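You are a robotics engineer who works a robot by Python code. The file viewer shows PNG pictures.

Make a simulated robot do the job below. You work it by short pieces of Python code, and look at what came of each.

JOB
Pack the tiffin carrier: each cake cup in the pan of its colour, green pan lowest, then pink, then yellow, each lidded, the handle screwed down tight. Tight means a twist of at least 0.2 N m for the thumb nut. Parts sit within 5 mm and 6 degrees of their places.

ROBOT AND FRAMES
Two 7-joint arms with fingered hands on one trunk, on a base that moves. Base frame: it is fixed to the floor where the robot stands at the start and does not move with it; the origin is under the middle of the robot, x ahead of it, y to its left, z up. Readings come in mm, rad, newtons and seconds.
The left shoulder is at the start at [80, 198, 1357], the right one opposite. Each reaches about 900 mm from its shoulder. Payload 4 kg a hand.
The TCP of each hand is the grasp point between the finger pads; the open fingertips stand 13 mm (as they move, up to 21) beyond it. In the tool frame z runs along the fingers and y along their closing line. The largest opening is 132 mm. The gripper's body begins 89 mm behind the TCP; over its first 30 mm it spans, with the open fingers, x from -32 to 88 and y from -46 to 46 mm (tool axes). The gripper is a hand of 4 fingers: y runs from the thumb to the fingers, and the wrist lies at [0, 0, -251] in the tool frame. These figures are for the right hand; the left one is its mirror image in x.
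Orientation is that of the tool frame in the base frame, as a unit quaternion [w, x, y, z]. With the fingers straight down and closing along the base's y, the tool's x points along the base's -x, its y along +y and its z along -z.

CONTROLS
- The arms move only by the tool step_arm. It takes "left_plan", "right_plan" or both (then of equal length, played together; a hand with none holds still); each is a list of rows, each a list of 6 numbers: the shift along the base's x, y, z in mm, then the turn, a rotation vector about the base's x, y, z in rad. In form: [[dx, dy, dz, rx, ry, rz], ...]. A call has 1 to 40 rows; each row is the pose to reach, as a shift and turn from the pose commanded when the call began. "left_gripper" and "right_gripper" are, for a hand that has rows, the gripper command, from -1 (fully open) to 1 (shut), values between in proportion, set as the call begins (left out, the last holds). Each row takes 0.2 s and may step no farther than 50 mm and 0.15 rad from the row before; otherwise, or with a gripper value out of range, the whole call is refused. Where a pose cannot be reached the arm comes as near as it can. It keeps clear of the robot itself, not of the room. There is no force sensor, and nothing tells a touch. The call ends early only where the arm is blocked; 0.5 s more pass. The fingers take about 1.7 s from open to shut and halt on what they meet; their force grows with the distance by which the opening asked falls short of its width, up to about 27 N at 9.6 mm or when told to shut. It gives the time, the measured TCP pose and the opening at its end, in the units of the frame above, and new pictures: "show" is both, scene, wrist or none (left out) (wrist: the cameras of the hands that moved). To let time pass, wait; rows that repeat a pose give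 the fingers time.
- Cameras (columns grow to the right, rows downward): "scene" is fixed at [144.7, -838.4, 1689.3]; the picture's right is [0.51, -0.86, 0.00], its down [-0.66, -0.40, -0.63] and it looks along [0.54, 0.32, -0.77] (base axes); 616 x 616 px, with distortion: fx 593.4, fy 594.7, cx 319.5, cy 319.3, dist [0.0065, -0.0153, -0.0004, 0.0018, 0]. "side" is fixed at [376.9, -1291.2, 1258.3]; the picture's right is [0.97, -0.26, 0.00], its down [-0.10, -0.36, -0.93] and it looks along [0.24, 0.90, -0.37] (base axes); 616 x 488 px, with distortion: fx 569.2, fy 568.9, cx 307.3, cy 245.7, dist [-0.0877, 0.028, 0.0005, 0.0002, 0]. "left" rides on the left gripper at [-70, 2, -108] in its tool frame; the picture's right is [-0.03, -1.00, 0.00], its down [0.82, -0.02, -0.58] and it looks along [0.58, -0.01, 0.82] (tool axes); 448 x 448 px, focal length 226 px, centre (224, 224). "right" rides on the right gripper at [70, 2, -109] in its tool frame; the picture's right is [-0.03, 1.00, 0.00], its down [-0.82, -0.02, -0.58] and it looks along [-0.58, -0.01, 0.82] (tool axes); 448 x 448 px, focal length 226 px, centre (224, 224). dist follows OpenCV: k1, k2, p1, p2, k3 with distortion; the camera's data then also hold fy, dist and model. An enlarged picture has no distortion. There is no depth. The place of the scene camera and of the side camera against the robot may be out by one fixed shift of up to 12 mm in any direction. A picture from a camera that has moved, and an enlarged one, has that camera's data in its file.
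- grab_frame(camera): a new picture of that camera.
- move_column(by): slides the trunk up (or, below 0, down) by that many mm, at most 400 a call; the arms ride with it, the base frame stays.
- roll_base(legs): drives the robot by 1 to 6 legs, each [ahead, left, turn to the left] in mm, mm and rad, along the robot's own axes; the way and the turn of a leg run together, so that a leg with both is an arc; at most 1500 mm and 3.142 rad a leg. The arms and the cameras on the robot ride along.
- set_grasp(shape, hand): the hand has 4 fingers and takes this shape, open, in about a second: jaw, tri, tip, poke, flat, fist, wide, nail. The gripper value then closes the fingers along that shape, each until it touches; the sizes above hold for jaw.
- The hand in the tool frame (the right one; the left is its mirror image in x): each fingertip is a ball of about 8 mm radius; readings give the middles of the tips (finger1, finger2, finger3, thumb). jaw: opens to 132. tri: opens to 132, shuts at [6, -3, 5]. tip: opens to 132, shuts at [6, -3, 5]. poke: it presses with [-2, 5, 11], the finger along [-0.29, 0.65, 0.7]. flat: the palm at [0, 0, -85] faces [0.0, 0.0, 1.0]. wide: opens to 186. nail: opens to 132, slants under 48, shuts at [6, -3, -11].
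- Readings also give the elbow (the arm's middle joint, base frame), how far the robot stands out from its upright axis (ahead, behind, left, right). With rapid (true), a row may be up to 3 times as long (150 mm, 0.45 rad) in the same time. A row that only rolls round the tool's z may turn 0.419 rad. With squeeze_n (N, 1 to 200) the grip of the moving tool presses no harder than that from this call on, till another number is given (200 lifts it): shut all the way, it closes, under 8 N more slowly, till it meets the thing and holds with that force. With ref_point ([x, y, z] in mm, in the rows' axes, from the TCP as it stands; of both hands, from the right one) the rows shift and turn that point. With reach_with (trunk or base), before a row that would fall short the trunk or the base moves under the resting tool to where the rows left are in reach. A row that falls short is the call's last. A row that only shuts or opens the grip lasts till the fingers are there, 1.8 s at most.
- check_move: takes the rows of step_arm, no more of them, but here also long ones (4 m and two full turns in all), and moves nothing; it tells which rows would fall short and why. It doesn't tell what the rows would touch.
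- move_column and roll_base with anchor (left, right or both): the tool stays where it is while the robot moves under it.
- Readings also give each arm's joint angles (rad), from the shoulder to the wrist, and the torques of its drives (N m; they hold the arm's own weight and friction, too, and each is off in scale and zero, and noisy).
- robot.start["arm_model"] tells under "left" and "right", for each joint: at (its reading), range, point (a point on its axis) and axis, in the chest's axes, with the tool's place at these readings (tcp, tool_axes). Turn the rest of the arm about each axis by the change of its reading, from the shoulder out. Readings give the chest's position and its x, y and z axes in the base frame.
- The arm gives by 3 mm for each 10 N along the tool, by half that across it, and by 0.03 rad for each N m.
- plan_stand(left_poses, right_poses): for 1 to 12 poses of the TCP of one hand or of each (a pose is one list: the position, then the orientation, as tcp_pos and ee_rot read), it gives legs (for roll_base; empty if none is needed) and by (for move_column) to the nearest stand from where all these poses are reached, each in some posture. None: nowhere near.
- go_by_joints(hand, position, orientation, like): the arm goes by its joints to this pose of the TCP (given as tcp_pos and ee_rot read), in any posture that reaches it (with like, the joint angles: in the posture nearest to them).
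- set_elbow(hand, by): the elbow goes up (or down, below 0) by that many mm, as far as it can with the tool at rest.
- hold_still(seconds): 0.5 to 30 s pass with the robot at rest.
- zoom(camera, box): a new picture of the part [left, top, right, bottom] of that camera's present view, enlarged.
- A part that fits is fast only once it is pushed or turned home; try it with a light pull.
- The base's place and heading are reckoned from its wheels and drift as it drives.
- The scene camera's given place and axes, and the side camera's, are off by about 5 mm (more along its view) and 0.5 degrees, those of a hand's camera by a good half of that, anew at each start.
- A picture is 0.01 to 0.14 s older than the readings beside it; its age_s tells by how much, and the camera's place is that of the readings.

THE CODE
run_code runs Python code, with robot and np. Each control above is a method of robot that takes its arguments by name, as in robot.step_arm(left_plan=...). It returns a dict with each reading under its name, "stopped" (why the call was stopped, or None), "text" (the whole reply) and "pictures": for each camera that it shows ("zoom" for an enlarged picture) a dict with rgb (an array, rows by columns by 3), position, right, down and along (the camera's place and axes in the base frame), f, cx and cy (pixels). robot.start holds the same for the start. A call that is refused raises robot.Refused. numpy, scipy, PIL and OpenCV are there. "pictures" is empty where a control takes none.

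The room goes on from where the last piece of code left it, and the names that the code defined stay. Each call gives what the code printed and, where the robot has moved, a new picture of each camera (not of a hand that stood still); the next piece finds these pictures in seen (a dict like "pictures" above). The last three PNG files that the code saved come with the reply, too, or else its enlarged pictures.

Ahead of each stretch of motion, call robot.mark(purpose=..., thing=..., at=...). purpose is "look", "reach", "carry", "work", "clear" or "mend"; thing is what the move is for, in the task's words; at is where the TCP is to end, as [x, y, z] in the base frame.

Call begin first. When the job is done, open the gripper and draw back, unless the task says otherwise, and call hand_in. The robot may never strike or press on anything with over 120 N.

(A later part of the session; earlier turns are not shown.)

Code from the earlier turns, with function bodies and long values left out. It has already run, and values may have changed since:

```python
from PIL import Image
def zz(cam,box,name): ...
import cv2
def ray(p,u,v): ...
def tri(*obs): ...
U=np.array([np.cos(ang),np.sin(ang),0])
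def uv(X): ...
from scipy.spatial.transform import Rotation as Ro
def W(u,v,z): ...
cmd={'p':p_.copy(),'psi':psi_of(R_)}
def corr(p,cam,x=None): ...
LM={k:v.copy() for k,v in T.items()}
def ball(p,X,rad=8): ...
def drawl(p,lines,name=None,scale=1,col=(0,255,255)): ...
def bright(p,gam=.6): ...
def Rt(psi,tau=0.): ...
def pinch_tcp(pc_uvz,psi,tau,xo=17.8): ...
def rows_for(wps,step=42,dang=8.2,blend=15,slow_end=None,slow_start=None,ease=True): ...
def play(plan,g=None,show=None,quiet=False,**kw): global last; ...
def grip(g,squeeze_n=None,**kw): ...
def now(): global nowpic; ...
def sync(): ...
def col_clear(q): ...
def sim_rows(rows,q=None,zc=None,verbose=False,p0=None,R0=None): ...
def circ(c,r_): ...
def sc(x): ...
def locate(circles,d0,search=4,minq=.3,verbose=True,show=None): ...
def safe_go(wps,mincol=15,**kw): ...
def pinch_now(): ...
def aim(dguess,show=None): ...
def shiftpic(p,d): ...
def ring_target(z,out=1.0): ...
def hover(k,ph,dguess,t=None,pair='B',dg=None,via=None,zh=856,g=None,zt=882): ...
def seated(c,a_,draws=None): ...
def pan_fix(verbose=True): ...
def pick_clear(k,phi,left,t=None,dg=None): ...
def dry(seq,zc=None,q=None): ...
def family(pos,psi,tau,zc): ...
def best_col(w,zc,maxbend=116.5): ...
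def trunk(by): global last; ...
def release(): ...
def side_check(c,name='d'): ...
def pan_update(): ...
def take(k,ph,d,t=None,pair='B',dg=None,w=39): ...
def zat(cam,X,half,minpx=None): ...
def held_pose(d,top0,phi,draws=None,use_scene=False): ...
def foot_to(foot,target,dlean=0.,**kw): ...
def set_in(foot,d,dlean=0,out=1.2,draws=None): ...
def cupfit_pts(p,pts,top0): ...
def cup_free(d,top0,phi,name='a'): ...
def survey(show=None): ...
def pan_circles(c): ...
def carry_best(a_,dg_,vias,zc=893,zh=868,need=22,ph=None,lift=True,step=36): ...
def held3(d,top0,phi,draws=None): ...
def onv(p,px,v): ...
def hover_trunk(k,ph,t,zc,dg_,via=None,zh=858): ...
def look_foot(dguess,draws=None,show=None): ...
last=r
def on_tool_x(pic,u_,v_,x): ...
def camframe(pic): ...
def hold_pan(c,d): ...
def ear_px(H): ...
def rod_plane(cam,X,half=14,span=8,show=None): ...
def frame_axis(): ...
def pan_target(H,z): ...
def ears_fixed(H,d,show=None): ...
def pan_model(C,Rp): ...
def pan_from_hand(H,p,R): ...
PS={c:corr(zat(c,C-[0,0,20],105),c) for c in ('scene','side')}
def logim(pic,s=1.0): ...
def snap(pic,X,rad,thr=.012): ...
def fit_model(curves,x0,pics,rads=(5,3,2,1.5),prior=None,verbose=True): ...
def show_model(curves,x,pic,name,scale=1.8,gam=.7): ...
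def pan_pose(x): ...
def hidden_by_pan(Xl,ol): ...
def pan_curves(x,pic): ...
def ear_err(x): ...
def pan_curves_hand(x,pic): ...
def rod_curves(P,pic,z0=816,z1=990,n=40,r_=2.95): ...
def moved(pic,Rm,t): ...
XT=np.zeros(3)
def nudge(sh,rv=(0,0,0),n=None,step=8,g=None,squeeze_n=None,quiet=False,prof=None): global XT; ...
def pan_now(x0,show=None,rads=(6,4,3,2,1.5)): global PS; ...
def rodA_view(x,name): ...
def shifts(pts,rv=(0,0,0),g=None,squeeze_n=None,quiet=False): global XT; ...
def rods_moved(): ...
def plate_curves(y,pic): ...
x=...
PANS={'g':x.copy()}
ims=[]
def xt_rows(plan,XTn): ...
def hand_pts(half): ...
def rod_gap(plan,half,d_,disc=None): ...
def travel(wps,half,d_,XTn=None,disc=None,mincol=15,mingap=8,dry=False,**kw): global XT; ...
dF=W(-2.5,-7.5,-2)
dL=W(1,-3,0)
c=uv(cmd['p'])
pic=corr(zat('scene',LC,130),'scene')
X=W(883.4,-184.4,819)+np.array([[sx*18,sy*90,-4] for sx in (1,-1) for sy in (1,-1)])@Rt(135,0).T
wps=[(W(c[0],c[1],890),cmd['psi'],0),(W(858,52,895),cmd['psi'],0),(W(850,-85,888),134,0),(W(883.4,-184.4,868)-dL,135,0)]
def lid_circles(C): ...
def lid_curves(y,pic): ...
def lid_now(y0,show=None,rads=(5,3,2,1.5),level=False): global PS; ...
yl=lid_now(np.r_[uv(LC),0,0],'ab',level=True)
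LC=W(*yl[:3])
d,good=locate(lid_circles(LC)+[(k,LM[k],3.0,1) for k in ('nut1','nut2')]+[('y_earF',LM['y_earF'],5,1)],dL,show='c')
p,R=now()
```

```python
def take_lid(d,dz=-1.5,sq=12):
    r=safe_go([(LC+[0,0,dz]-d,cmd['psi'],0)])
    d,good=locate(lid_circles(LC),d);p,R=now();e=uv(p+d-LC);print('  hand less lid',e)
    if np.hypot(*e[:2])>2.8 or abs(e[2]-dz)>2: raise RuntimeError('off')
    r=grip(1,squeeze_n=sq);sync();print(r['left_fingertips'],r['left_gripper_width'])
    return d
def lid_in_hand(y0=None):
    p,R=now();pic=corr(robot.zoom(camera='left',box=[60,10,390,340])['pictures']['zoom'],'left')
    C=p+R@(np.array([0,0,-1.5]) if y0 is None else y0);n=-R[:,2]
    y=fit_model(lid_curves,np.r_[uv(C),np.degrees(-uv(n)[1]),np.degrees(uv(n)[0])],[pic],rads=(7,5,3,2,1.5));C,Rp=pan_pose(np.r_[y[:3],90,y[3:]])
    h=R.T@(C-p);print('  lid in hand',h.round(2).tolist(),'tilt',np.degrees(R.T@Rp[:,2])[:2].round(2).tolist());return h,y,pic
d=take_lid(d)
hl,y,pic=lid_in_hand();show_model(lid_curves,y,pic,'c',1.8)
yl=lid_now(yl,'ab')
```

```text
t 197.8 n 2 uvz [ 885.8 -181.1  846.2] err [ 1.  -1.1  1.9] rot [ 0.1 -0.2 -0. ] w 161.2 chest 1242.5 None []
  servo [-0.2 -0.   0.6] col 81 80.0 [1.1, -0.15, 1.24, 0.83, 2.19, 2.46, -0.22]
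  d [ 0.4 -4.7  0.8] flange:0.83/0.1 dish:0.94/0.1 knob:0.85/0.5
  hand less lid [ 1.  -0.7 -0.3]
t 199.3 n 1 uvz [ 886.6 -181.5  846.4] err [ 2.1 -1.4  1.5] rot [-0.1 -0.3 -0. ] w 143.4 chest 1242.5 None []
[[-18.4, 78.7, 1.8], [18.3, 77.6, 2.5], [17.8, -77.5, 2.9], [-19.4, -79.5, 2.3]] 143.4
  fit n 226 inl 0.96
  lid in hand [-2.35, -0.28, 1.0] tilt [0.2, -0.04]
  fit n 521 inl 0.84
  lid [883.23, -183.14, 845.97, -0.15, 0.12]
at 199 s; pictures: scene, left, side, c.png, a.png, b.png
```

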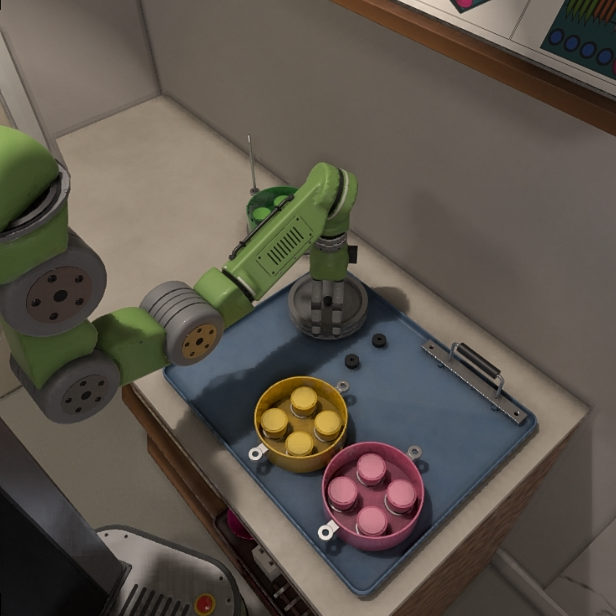

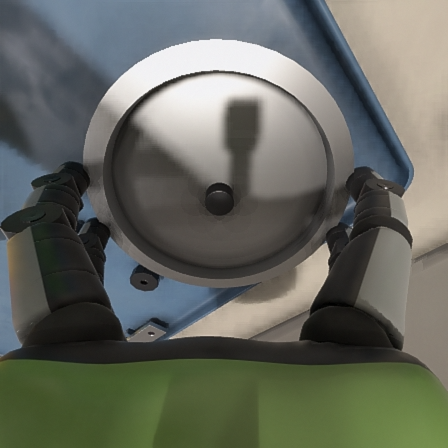

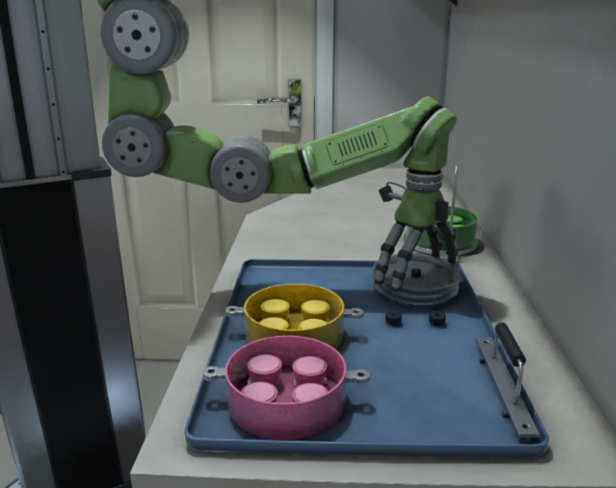

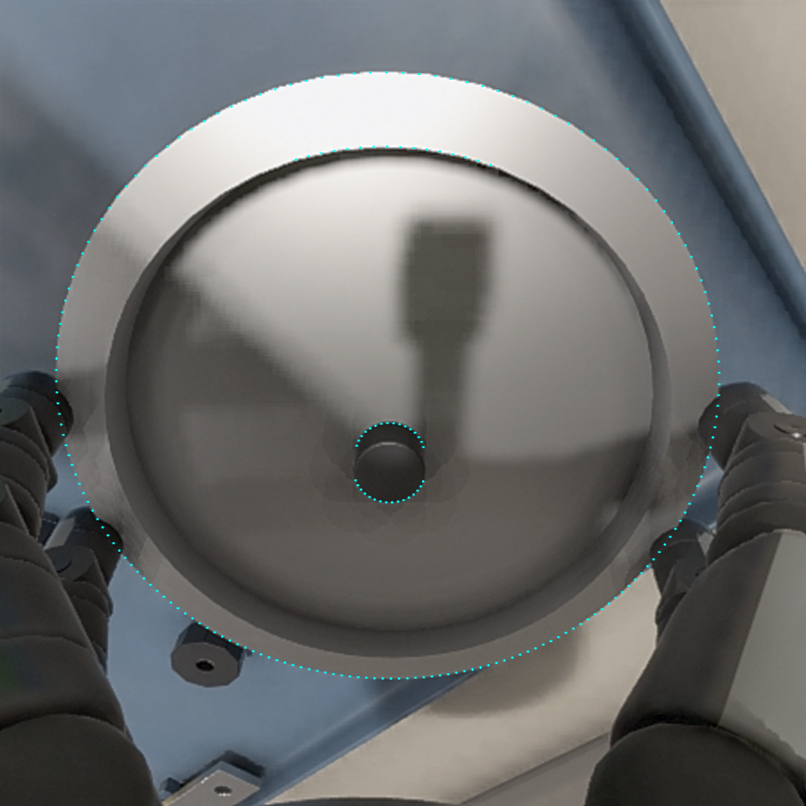

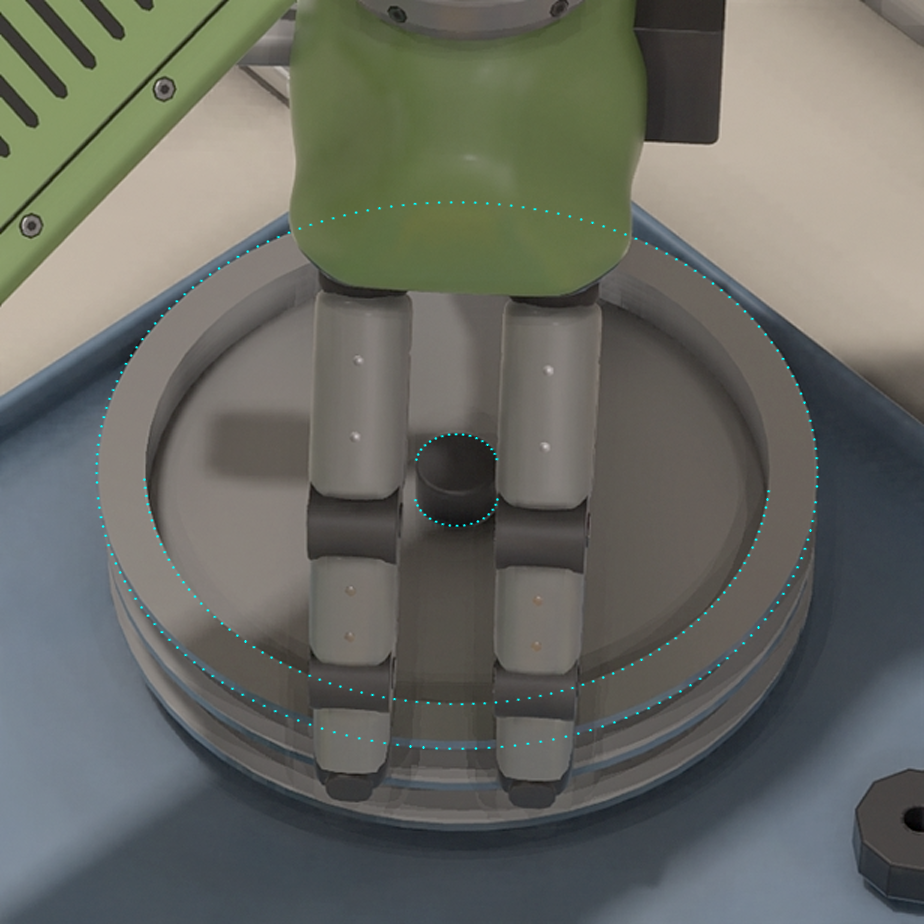

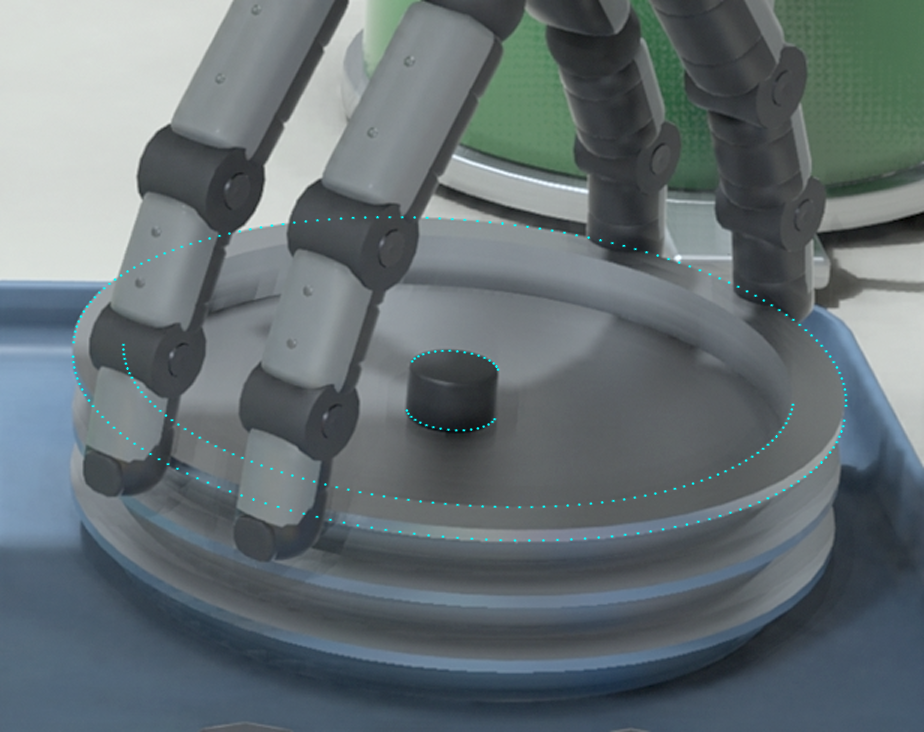

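```python
def carry_lid(c,hl,dF,zc=None):
    T=W(*PANS[c][:3])+[0,0,2]
    robot.mark(purpose='carry',thing='lid',at=T.round().tolist())
    r=safe_go([(cmd['p']+[0,0,12],cmd['psi'],0)],slow_start=(6,6))
    h2,y,pic=lid_in_hand(hl)
    if np.linalg.norm(h2-hl)>1.8: raise RuntimeError('lid slipped')
    P=T+[0,0,18]-Rt(131.5,0)@h2-dF;t=uv(P);c_=uv(cmd['p'])
    wps=[(W(c_[0]-6,c_[1]+6,c_[2]+18),135,0),(W(852,-80,t[2]+3),134,0),(W(856,t[1]-2,t[2]+10),131.5,0),(W(t[0]-20,t[1],t[2]+8),131.5,0),(P,131.5,0)]
    travel(wps,79,W(-1,-6,-1),(.3,-.2),disc=(75,0,12),blend=[15,45,45,10],step=38,slow_end=(15,10))
    h3,y,pic=lid_in_hand(h2)
    return h3,lid_now(np.r_[uv(T)+[0,0,18],0,0],'ab',rads=(9,6,4,3,2,1.5))
hl,yl=carry_lid('g',hl,W(-2.3,-7.3,-2.5));print(yl[:3]-PANS['g'][:3])
```

```text
t 200.1 n 2 uvz [ 885.  -182.1  855.2] err [ 1.4 -1.4 -2.6] rot [ 0.1 -0.2  0.1] w 142.4 chest 1242.4 None []
  servo [ 1.7  0.3 -2.6] col 81 80.0 [1.1, -0.16, 1.27, 0.81, 2.16, 2.49, -0.25]
  fit n 232 inl 0.96
  lid in hand [-2.75, -0.11, 1.45] tilt [1.39, -0.06]
  rows 13 {'col': 78.0, 'err': 0.0, 'speed': 0.97, 'q6': 2.57, 'elbow': 1041.0} rod gap ((np.float64(11.9), 'rodB_top', 12), np.float64(20.3)) every row is in reach
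t 203.2 n 13 uvz [968.3  64.7 889.8] err [-0.4 -0.7  1.4] rot [ 0.2 -0.2 -0. ] w 102.3 chest 1242.3 None []
  servo [-0.4  0.4  2.4] col 167 [1.52, 0.71, 0.67, 0.4, 2.36, 2.2, -0.53]
  fit n 225 inl 0.71
  lid in hand [-4.13, 0.37, 0.76] tilt [-1.85, 1.27]
  fit n 379 inl 0.67
  lid [966.32, 61.11, 884.14, -0.69, -0.62]
[ 1.7  0.9 19.7]
at 204 s; pictures: scene, left, side, a.png, b.png
```

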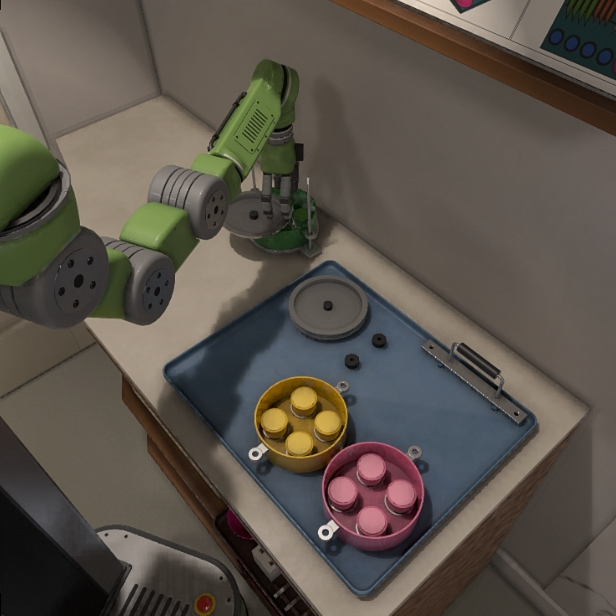

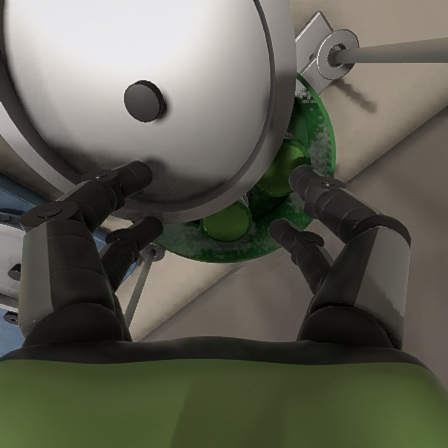

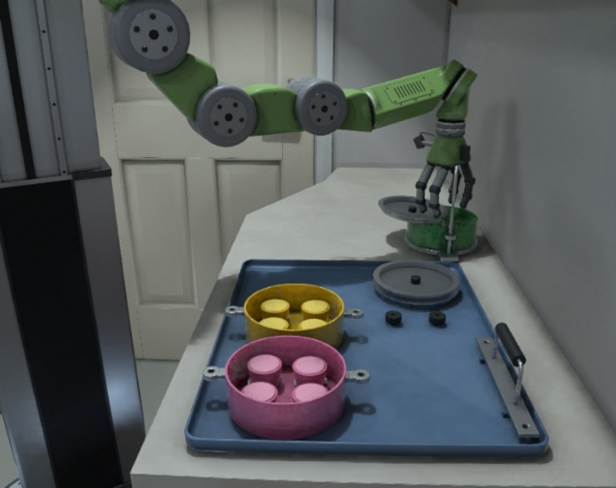

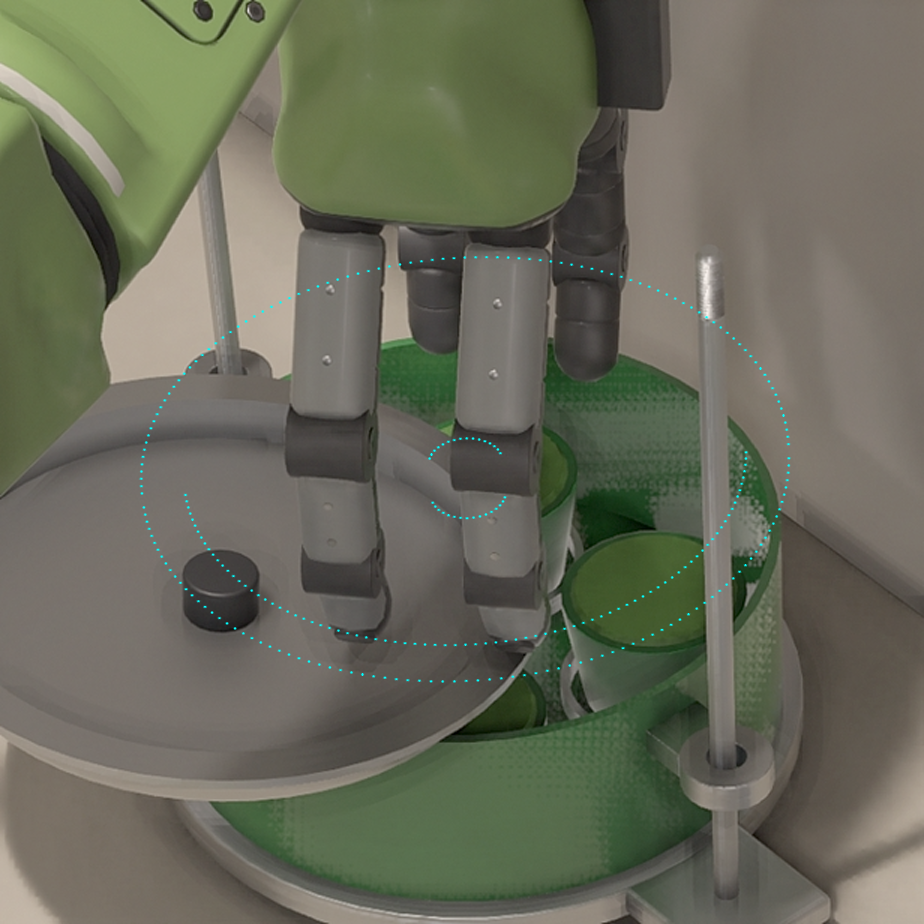

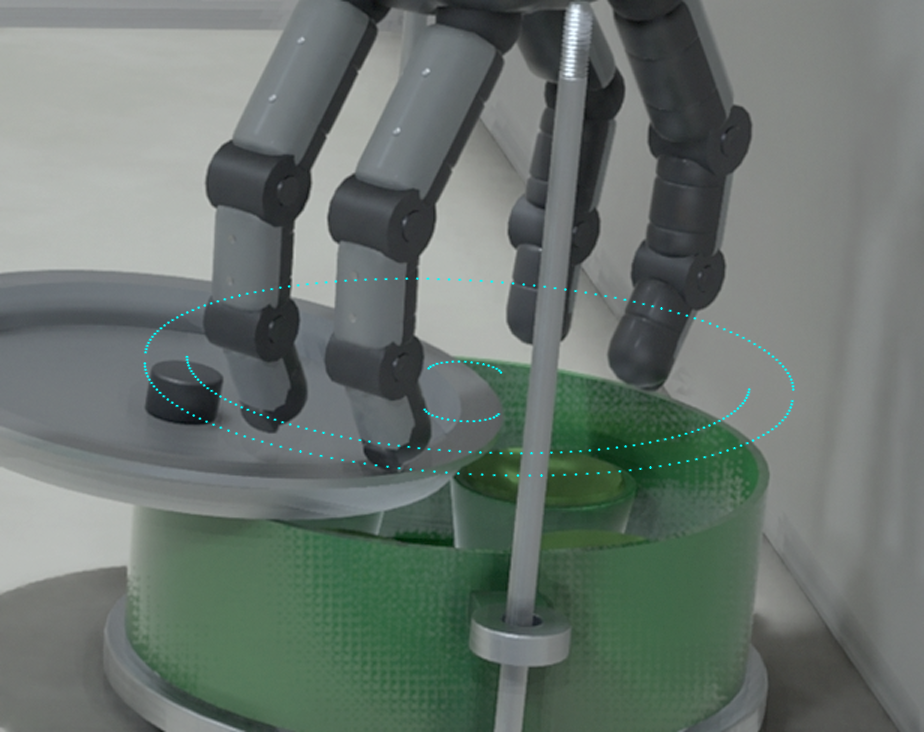

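```python
for c,n,b in (('scene','a',[200,140,340,280]),('side','b',[360,150,500,261])):
    zz(c,b,n)
r0=robot.grab_frame(camera='left');Image.fromarray(cv2.resize(r0['pictures']['left']['rgb'],None,fx=2,fy=2,interpolation=cv2.INTER_CUBIC)).save('c.png')
print(r0['text']);print(last['text'])
```

```text
taken
time_s: 203.2
left_tcp_pos: [942.9, -229.5, 889.8]
left_ee_rot: [-0.002, 0.839, -0.545, 0.001]
left_gripper_width: 102.3
left_shape: wide
left_fingertips: [[-17.3, 60.0, 5.7], [17.6, 59.2, 5.0], [17.8, -55.0, 5.5], [-18.0, -54.4, 6.0]]
left_joint angles: [1.518, 0.707, 0.668, 0.398, 2.36, 2.204, -0.534]
left_joint torques: [1.14, 17.79, 11.46, 6.86, -0.06, -0.08, 0.09]
left_elbow: [639.0, -283.1, 1116.1]
right_tcp_pos: [-214.7, -675.2, 827.3]
right_ee_rot: [-0.001, 0.623, 0.782, 0.0]
right_gripper_width: 131.9
right_shape: jaw
right_fingertips: [[19.0, 74.2, 4.6], [-18.4, 74.3, 4.7], [-17.9, -73.9, 5.0], [18.1, -74.5, 4.8]]
right_joint angles: [0.871, -0.564, 1.138, 1.447, 1.969, 2.728, -0.475]
right_joint torques: [0.39, 4.39, 15.86, 8.63, -0.06, -0.03, 0.01]
right_elbow: [-39.4, -444.8, 981.0]
left joints allow a turn about the tool's z of: [2.443, -3.665]
trunk travel left (down, up): [-652.0, 188.0]
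robot x, y, heading: [151.0, -295.9, -1.348]
stands out: [347.0, 275.0, 864.0, 526.0]
chest position: [152.9, -296.0, 1242.3]
chest axes: [[0.2226, -0.9749, -0.0006], [0.9749, 0.2226, -0.0012], [0.0013, -0.0004, 1.0]]
at 206 s; pictures: a.png, b.png, c.png
```

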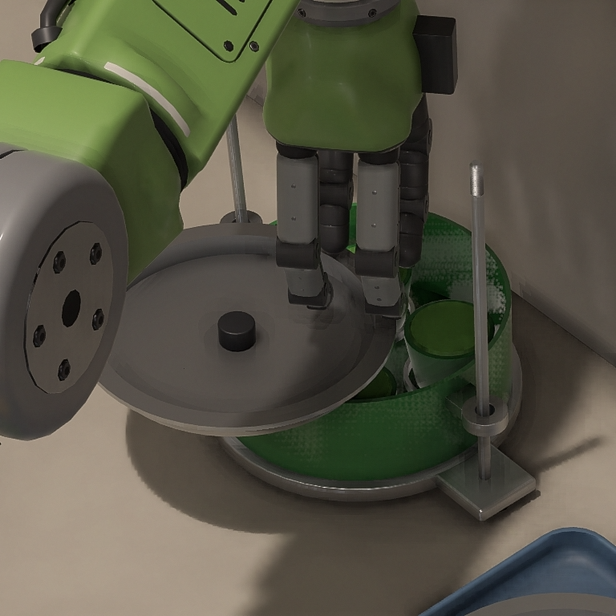

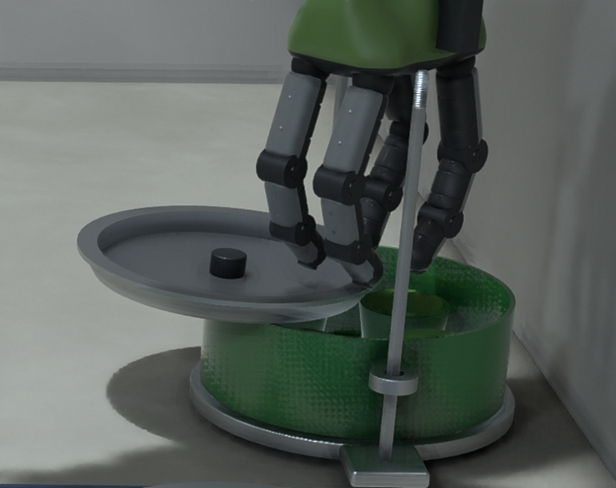

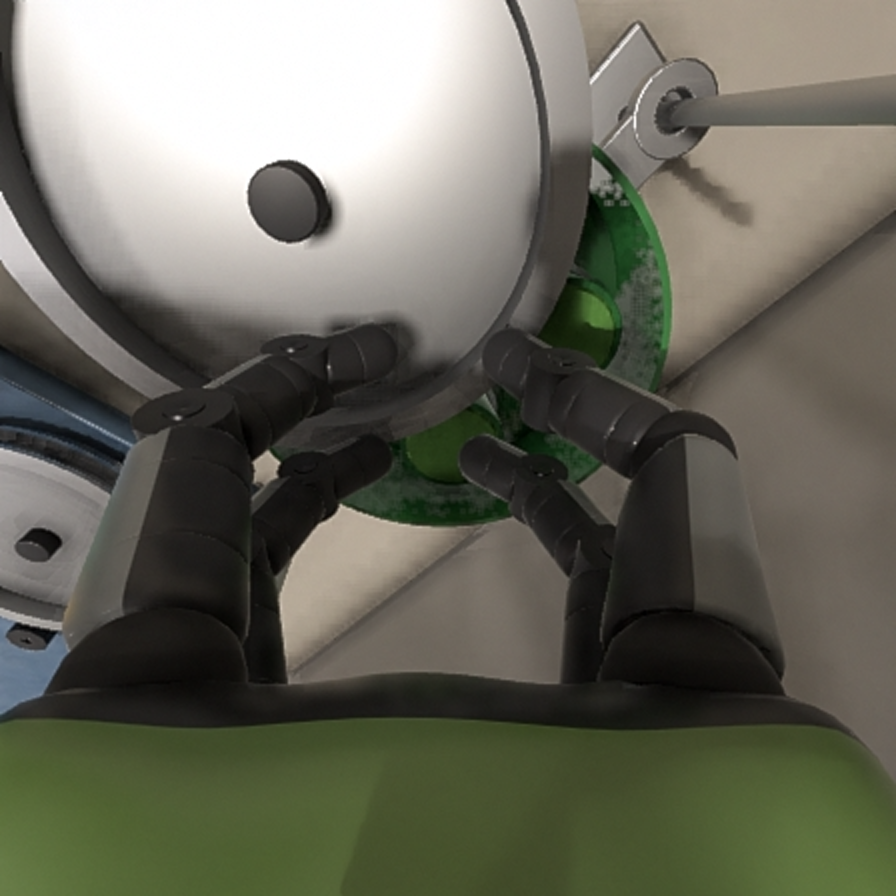

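```python
ps=corr(zz('scene',[200,140,340,280],'t'),'scene');pd=corr(zz('side',[360,150,500,261],'t'),'side')
K,e=tri((ps,237,323),(pd,229,255));print('knob top',uv(K),e)
yl=lid_now(np.r_[uv(K)+[0,0,.8],0,0],rads=(14,10,7,5,3,2,1.5))
show_model(lid_curves,yl,PS['scene'],'a',1.5);show_model(lid_curves,yl,PS['side'],'b',1.5)
print('offset',yl[:3]-PANS['g'][:3],np.hypot(*(yl[:2]-PANS['g'][:2])))
p,R=now();pic=corr(nowpic,'left');print(uv(p))
for nm,px in (('AL',(188,174)),('AR',(252,177)),('BL',(186,229)),('BR',(239,227))):
    o,dr=ray(pic,*px);o=R.T@(o-p);dr=R.T@dr;x_=-17.8 if nm[0]=='A' else 17.8;print(nm,o+dr*(x_-o[0])/dr[0],o+dr*(5-o[2])/dr[2])
```

```text
knob top [902.1  70.7 877.1] [0.4, 0.4]
  fit n 523 inl 0.81
  lid [902.19, 71.36, 878.21, 0.28, 2.75]
offset [-62.4  11.2  13.8] 63.409338660065096
[969.1  66.1 888.6]
AL [-17.8  17.9   8.3] [-19.2  17.4   5. ]
AR [-17.8 -18.4   6.1] [-18.3 -18.3   5. ]
BL [17.8 21.   3.6] [18.9 21.3  5. ]
BR [ 17.8 -13.3   6.8] [ 16.5 -13.2   5. ]
at 206 s; pictures: t.png, a.png, b.png
```

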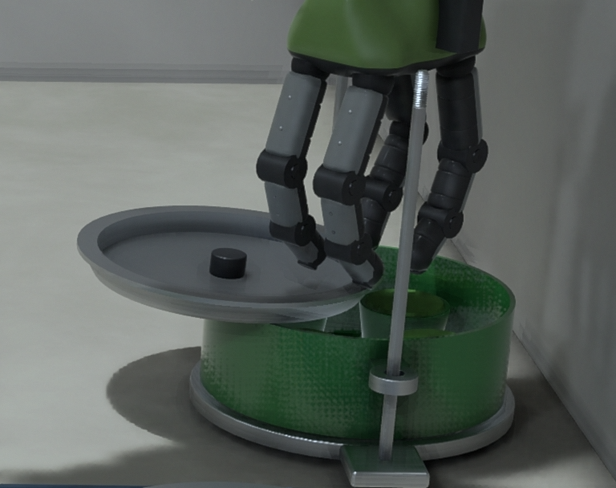

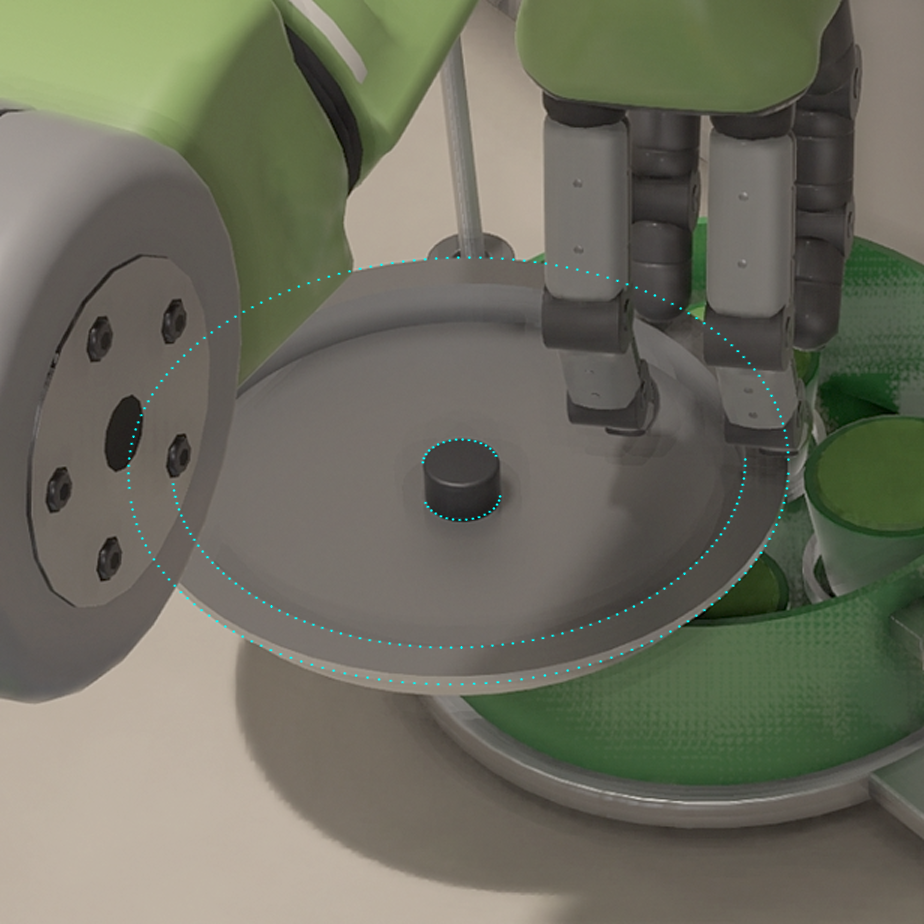

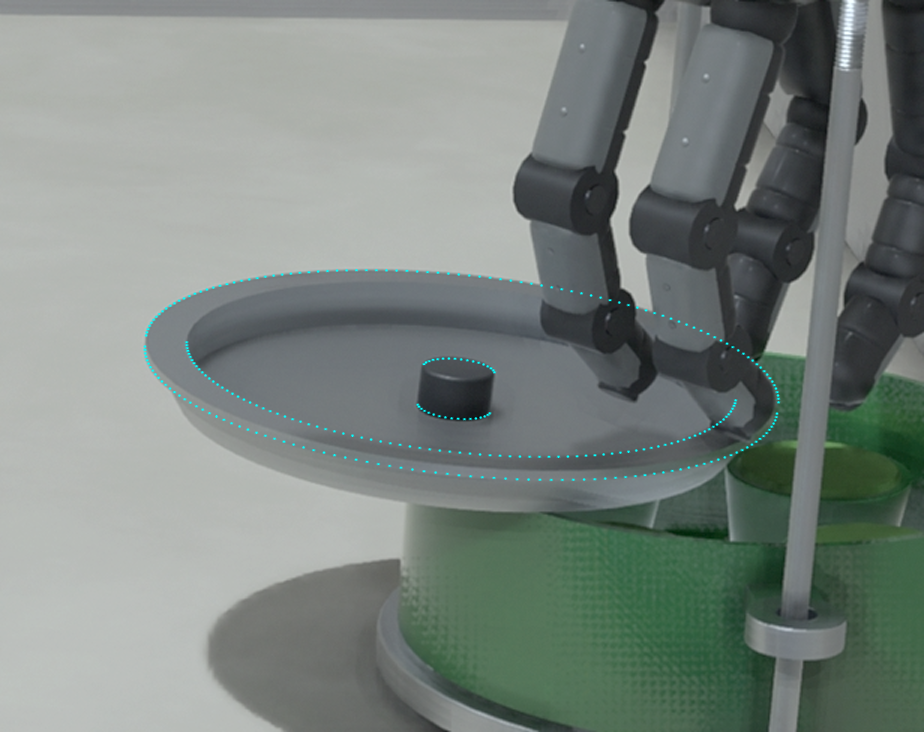

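```python
robot.mark(purpose='mend',thing='lid',at=(cmd['p']+[0,0,15]).round().tolist())
r=shifts([(0,0,2),(0,0,4.5),(0,0,8),(0,0,14)],g=1-20/93);print(r['left_fingertips'])
yl=lid_now(np.r_[yl[:3],0,0],'ab',rads=(9,7,5,3,2,1.5))
print('offset',yl[:3]-PANS['g'][:3],np.hypot(*(yl[:2]-PANS['g'][:2])))
```

```text
t 207.8 n 4 uvz [969.4  64.7 904.9] err [ 1.2 -1.1  0.2] rot [ 0.2 -0.4  0.1] w 18.6 chest 1242.2 None []
  servo [ 0.5 -1.4 -1.5] [0.73, 18.28, 11.71, 7.14, -0.16, 0.17, -0.01]
[[-17.7, 18.1, 4.7], [17.9, 18.0, 5.0], [18.5, -17.9, 5.3], [-18.1, -17.9, 6.3]]
  fit n 553 inl 0.84
  lid [901.54, 71.4, 877.13, -0.14, 0.12]
offset [-63.1  11.2  12.7] 64.05531189530127
at 208 s; pictures: scene, left, side, a.png, b.png
```

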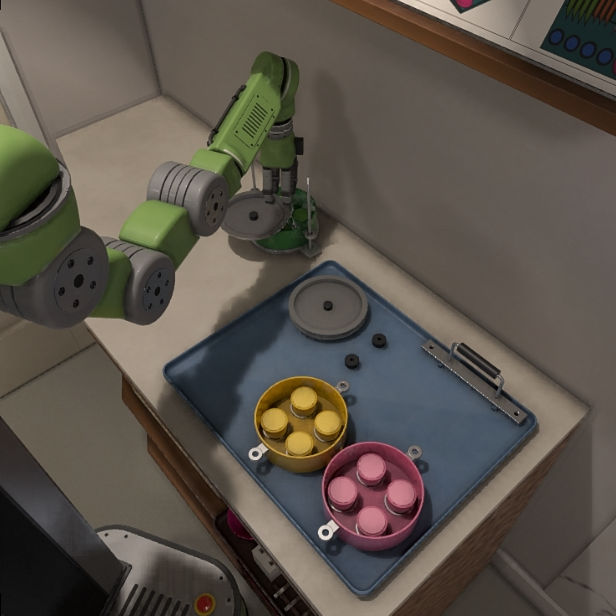

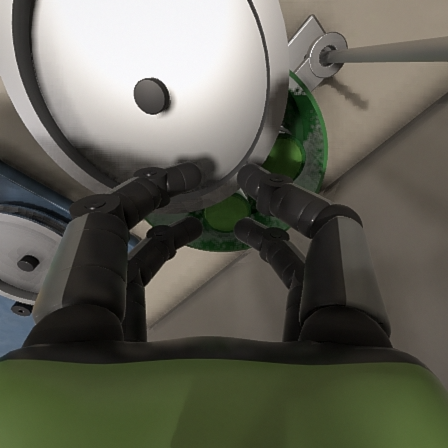

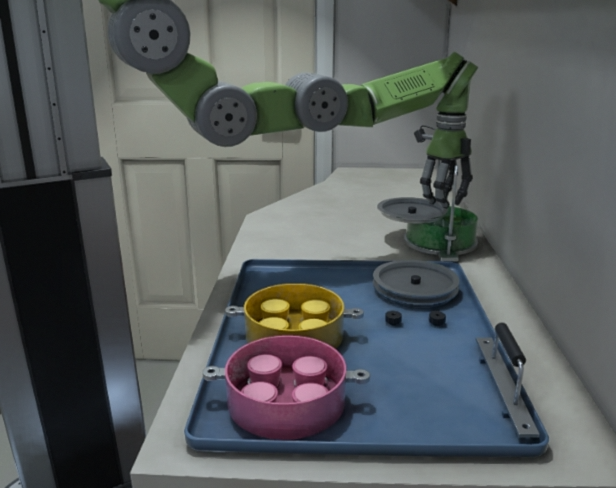

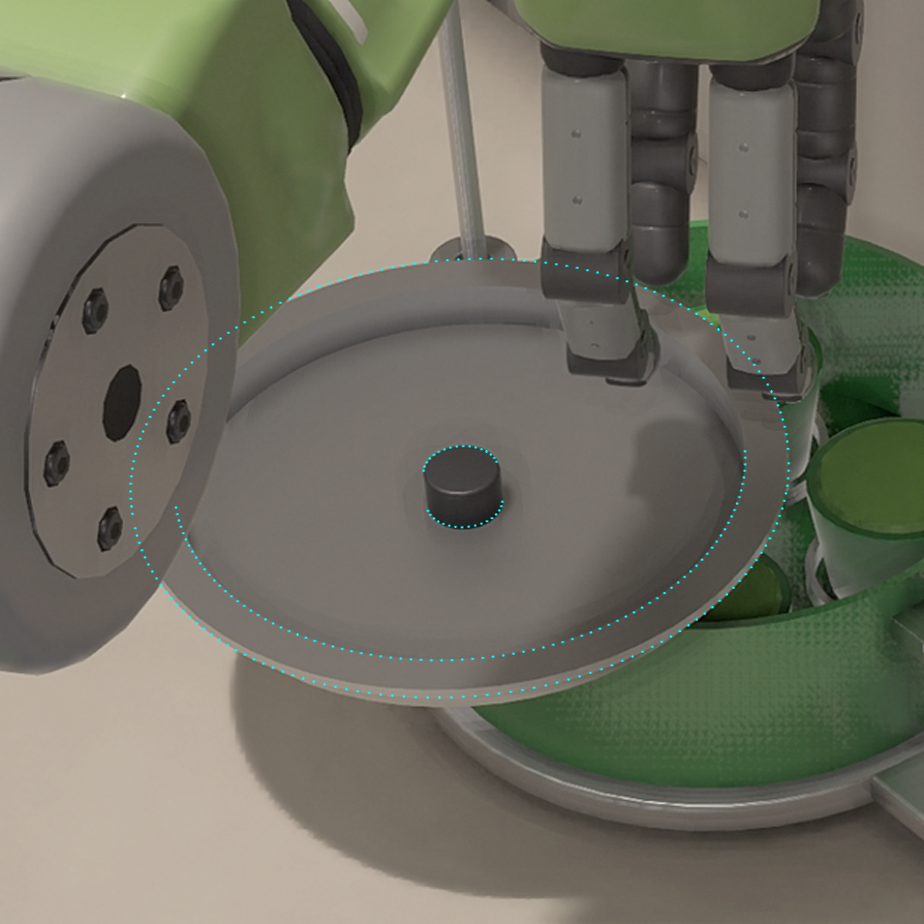

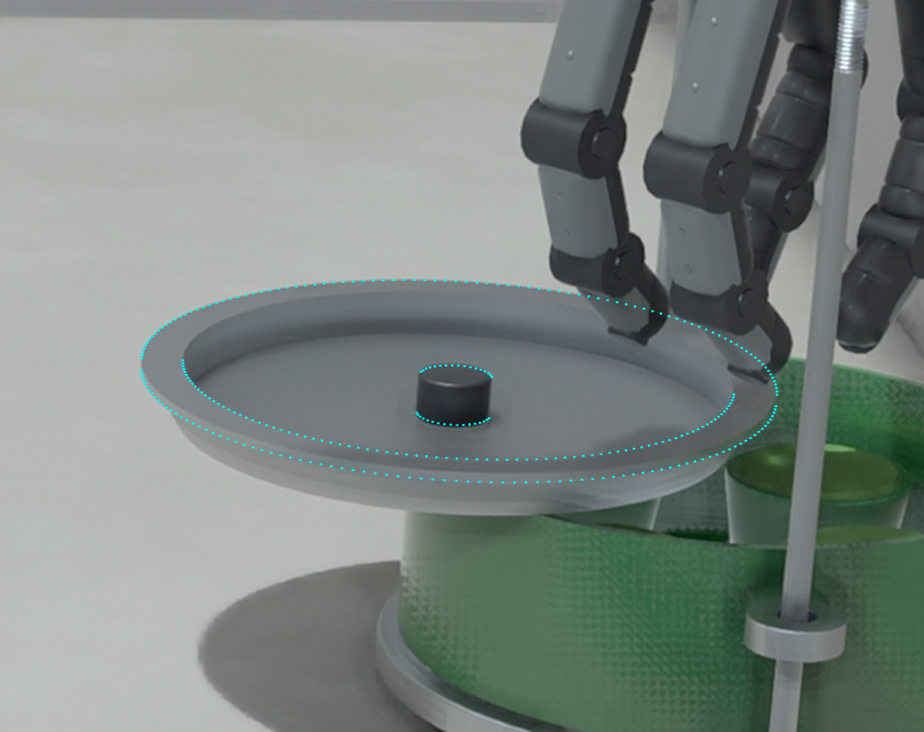

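```python
LC=W(*yl[:3]);dF=W(-2,-7.5,-2.5)
d,good=locate(lid_circles(LC),dF);print(good)
def knob_pose(LC,psi,tau,dz,d): return (pinch_tcp(uv(LC+[0,0,dz]),psi,tau)-d,psi,tau)
robot.mark(purpose='mend',thing='lid',at=knob_pose(LC,170,5,-3,0)[0].round().tolist())
w=knob_pose(LC,170,5,13,d);c=uv(cmd['p'])
travel([((cmd['p']+w[0])/2+[0,0,3],151,2.5),w],26,d,(.3,-.2),g=1-36/93,blend=30)
print(last['left_fingertips'])
d,good=locate(lid_circles(LC),d,show='c');print(uv(pinch_now()+d-LC))
def tips_view(d,name,cam='side',half=45):
    p,R=now();T=p+d+np.array(last['left_fingertips'])@R.T;pic=corr(zat(cam,T.mean(0),half),cam)
    drawl(bright(pic,.6),[ball(pic,q) for q in T],name,1.6)
tips_view(d,'a');tips_view(d,'b','scene')
```

```text
d [-3.2 -7.8  0.4] flange:0.44/0.1 dish:0.54/0.1 knob:0.94/0.5
3
  rows 6 {'col': 134.0, 'err': 0.0, 'speed': 0.38, 'q6': 2.51, 'elbow': 1091.0} rod gap ((np.float64(29.7), 'rodA_top', 1), np.float64(48.4)) every row is in reach
t 209.5 n 6 uvz [887.8  80.9 896.6] err [ 0.1 -1.4  0.7] rot [ 0.7 -0.2 -0.1] w 34.3 chest 1244.7 None []
  servo [-1.4  0.1  0.6] col 133 [1.59, 0.4, 0.97, 0.5, 2.1, 2.48, -0.15]
[[-18.6, 25.8, 5.8], [18.1, 26.6, 5.1], [17.3, -26.5, 5.2], [-18.1, -26.3, 6.2]]
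  d [-1. -9. -1.] flange:0.70/0.1 dish:0.74/0.1 knob:0.91/0.5
[ 0.9 -1.  12.3]
at 209 s; pictures: scene, left, side, c.png, a.png, b.png
```

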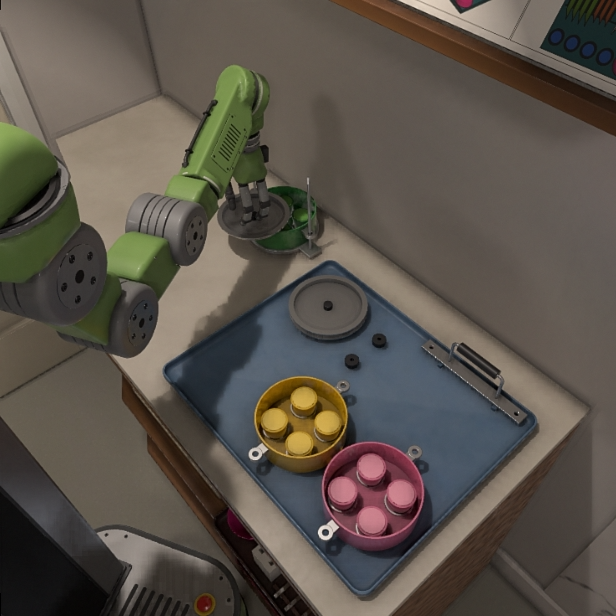

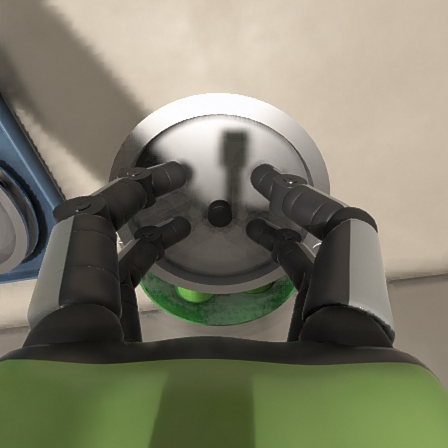

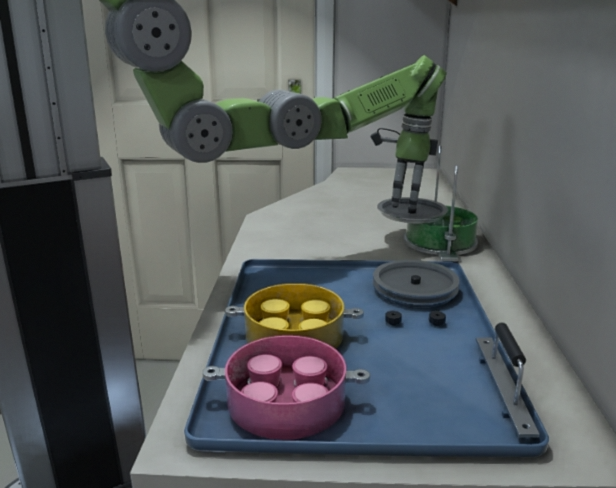

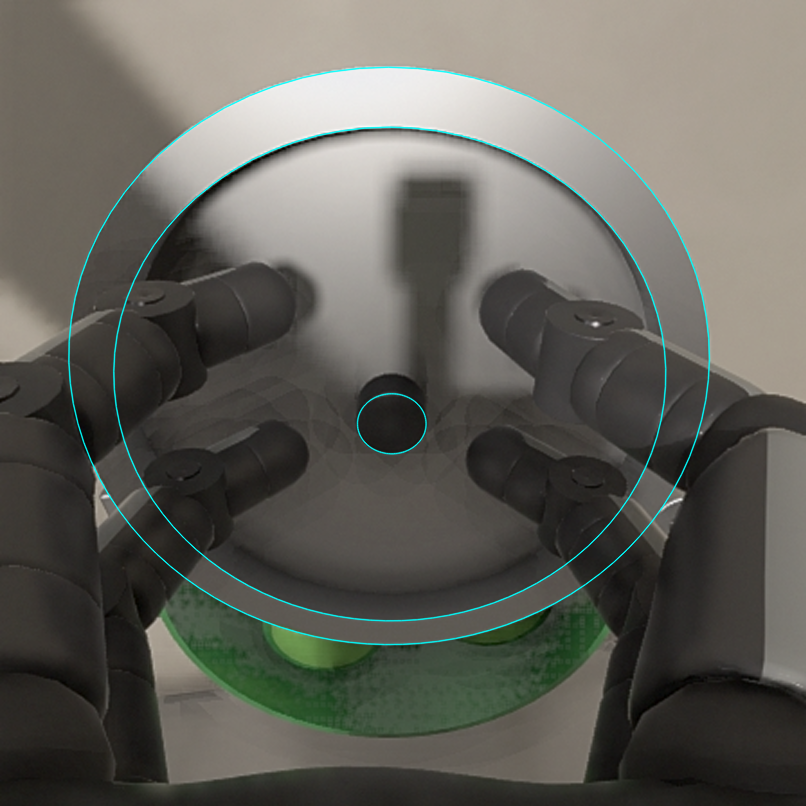

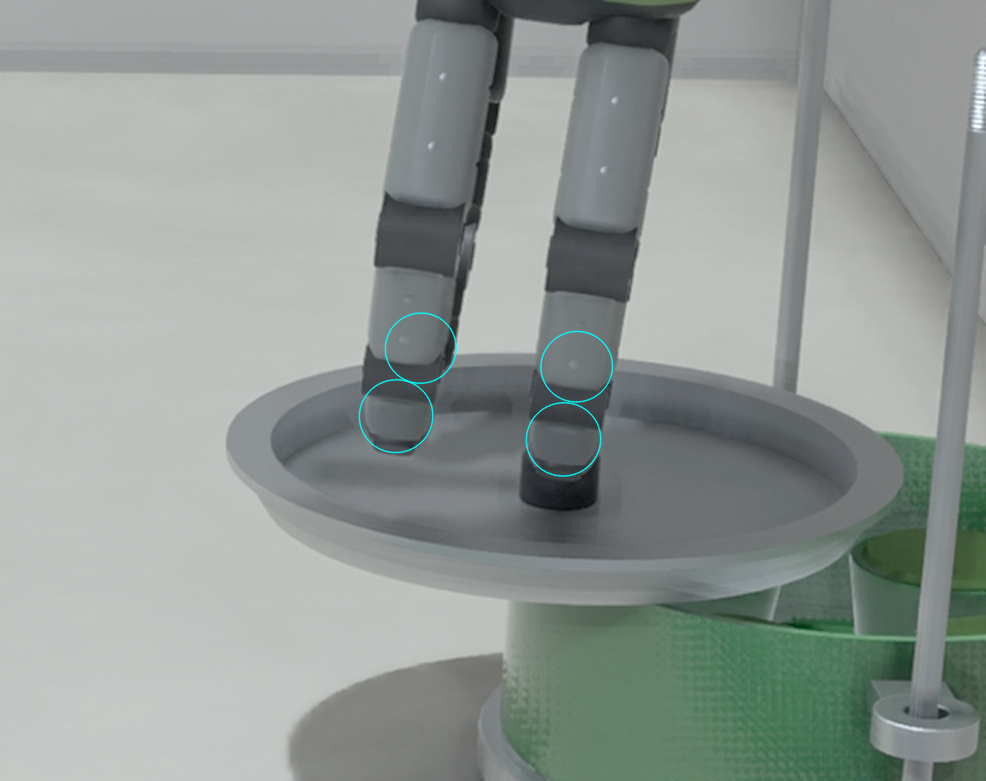

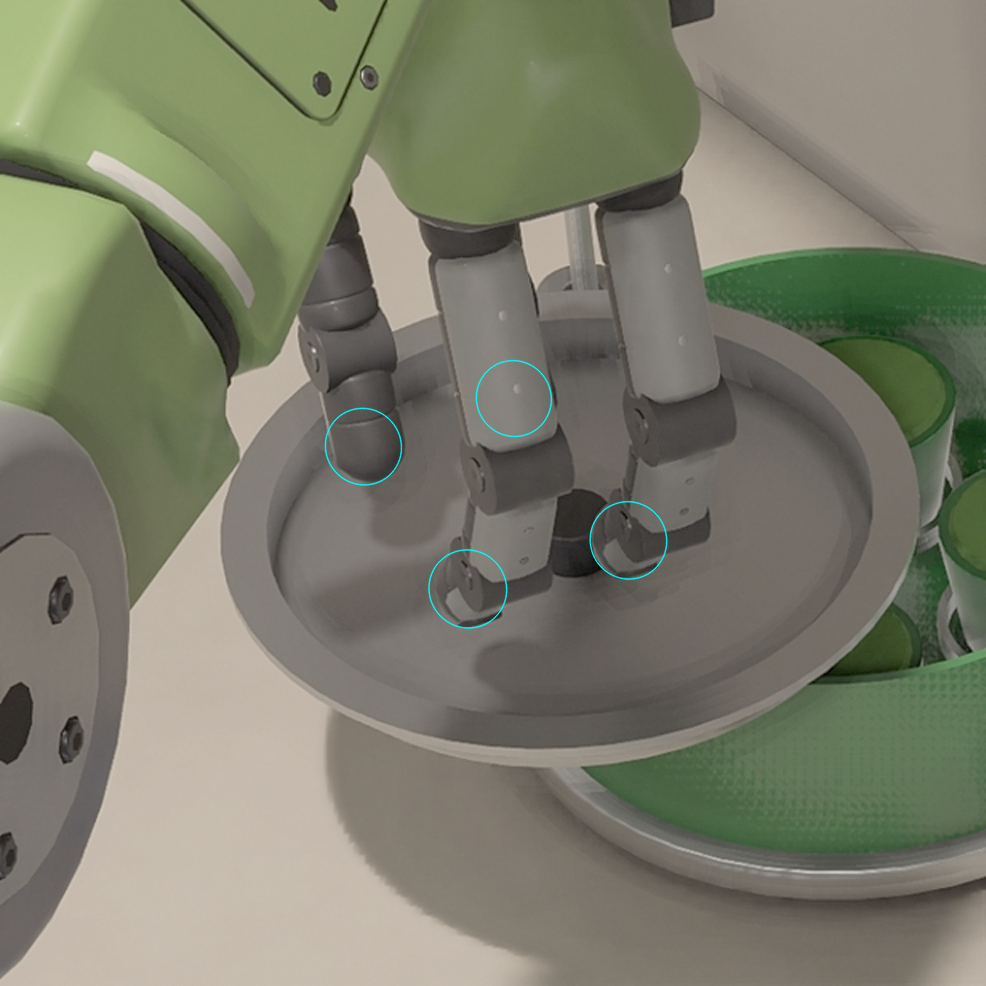

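```python
def pinchB(d):
    p,R=now();T=np.array(last['left_fingertips']);return p+d+R@np.array([17.8,0,(T[1,2]+T[2,2])/2*.5+2.5])
e=uv(pinchB(d)-LC);print(e)
shifts([(-e[0]+.3,-e[1],-(e[2]+2.6)*f) for f in (.35,.65,.88,1)])
yl2=lid_now(yl,rads=(4,3,2,1.5));LC=W(*yl2[:3])
d,good=locate(lid_circles(LC),d);print(uv(pinchB(d)-LC),last['left_fingertips'])
tips_view(d,'a');zz('left',[150,140,290,280],'b');
```

```text
[ 0.9 -1.  11.9]
t 210.7 n 4 uvz [887.1  83.6 882.9] err [1.4 0.3 0.8] rot [ 0.5 -0.2 -0.1] w 34.8 chest 1244.8 None []
  servo [0.9 0.5 1. ] [0.92, 15.29, 11.0, 6.56, -0.16, -0.01, 0.09]
  fit n 570 inl 0.79
  lid [901.49, 71.28, 877.23, -0.17, 0.1]
  d [-2.1 -8.1 -1. ] flange:0.65/0.1 dish:0.70/0.1 knob:0.92/0.6
[ 0.2  1.4 -1.7] [[-18.6, 25.8, 5.8], [18.6, 25.9, 5.2], [17.3, -26.5, 5.2], [-18.1, -26.3, 6.2]]
at 211 s; pictures: scene, left, side, a.png, b.png
```

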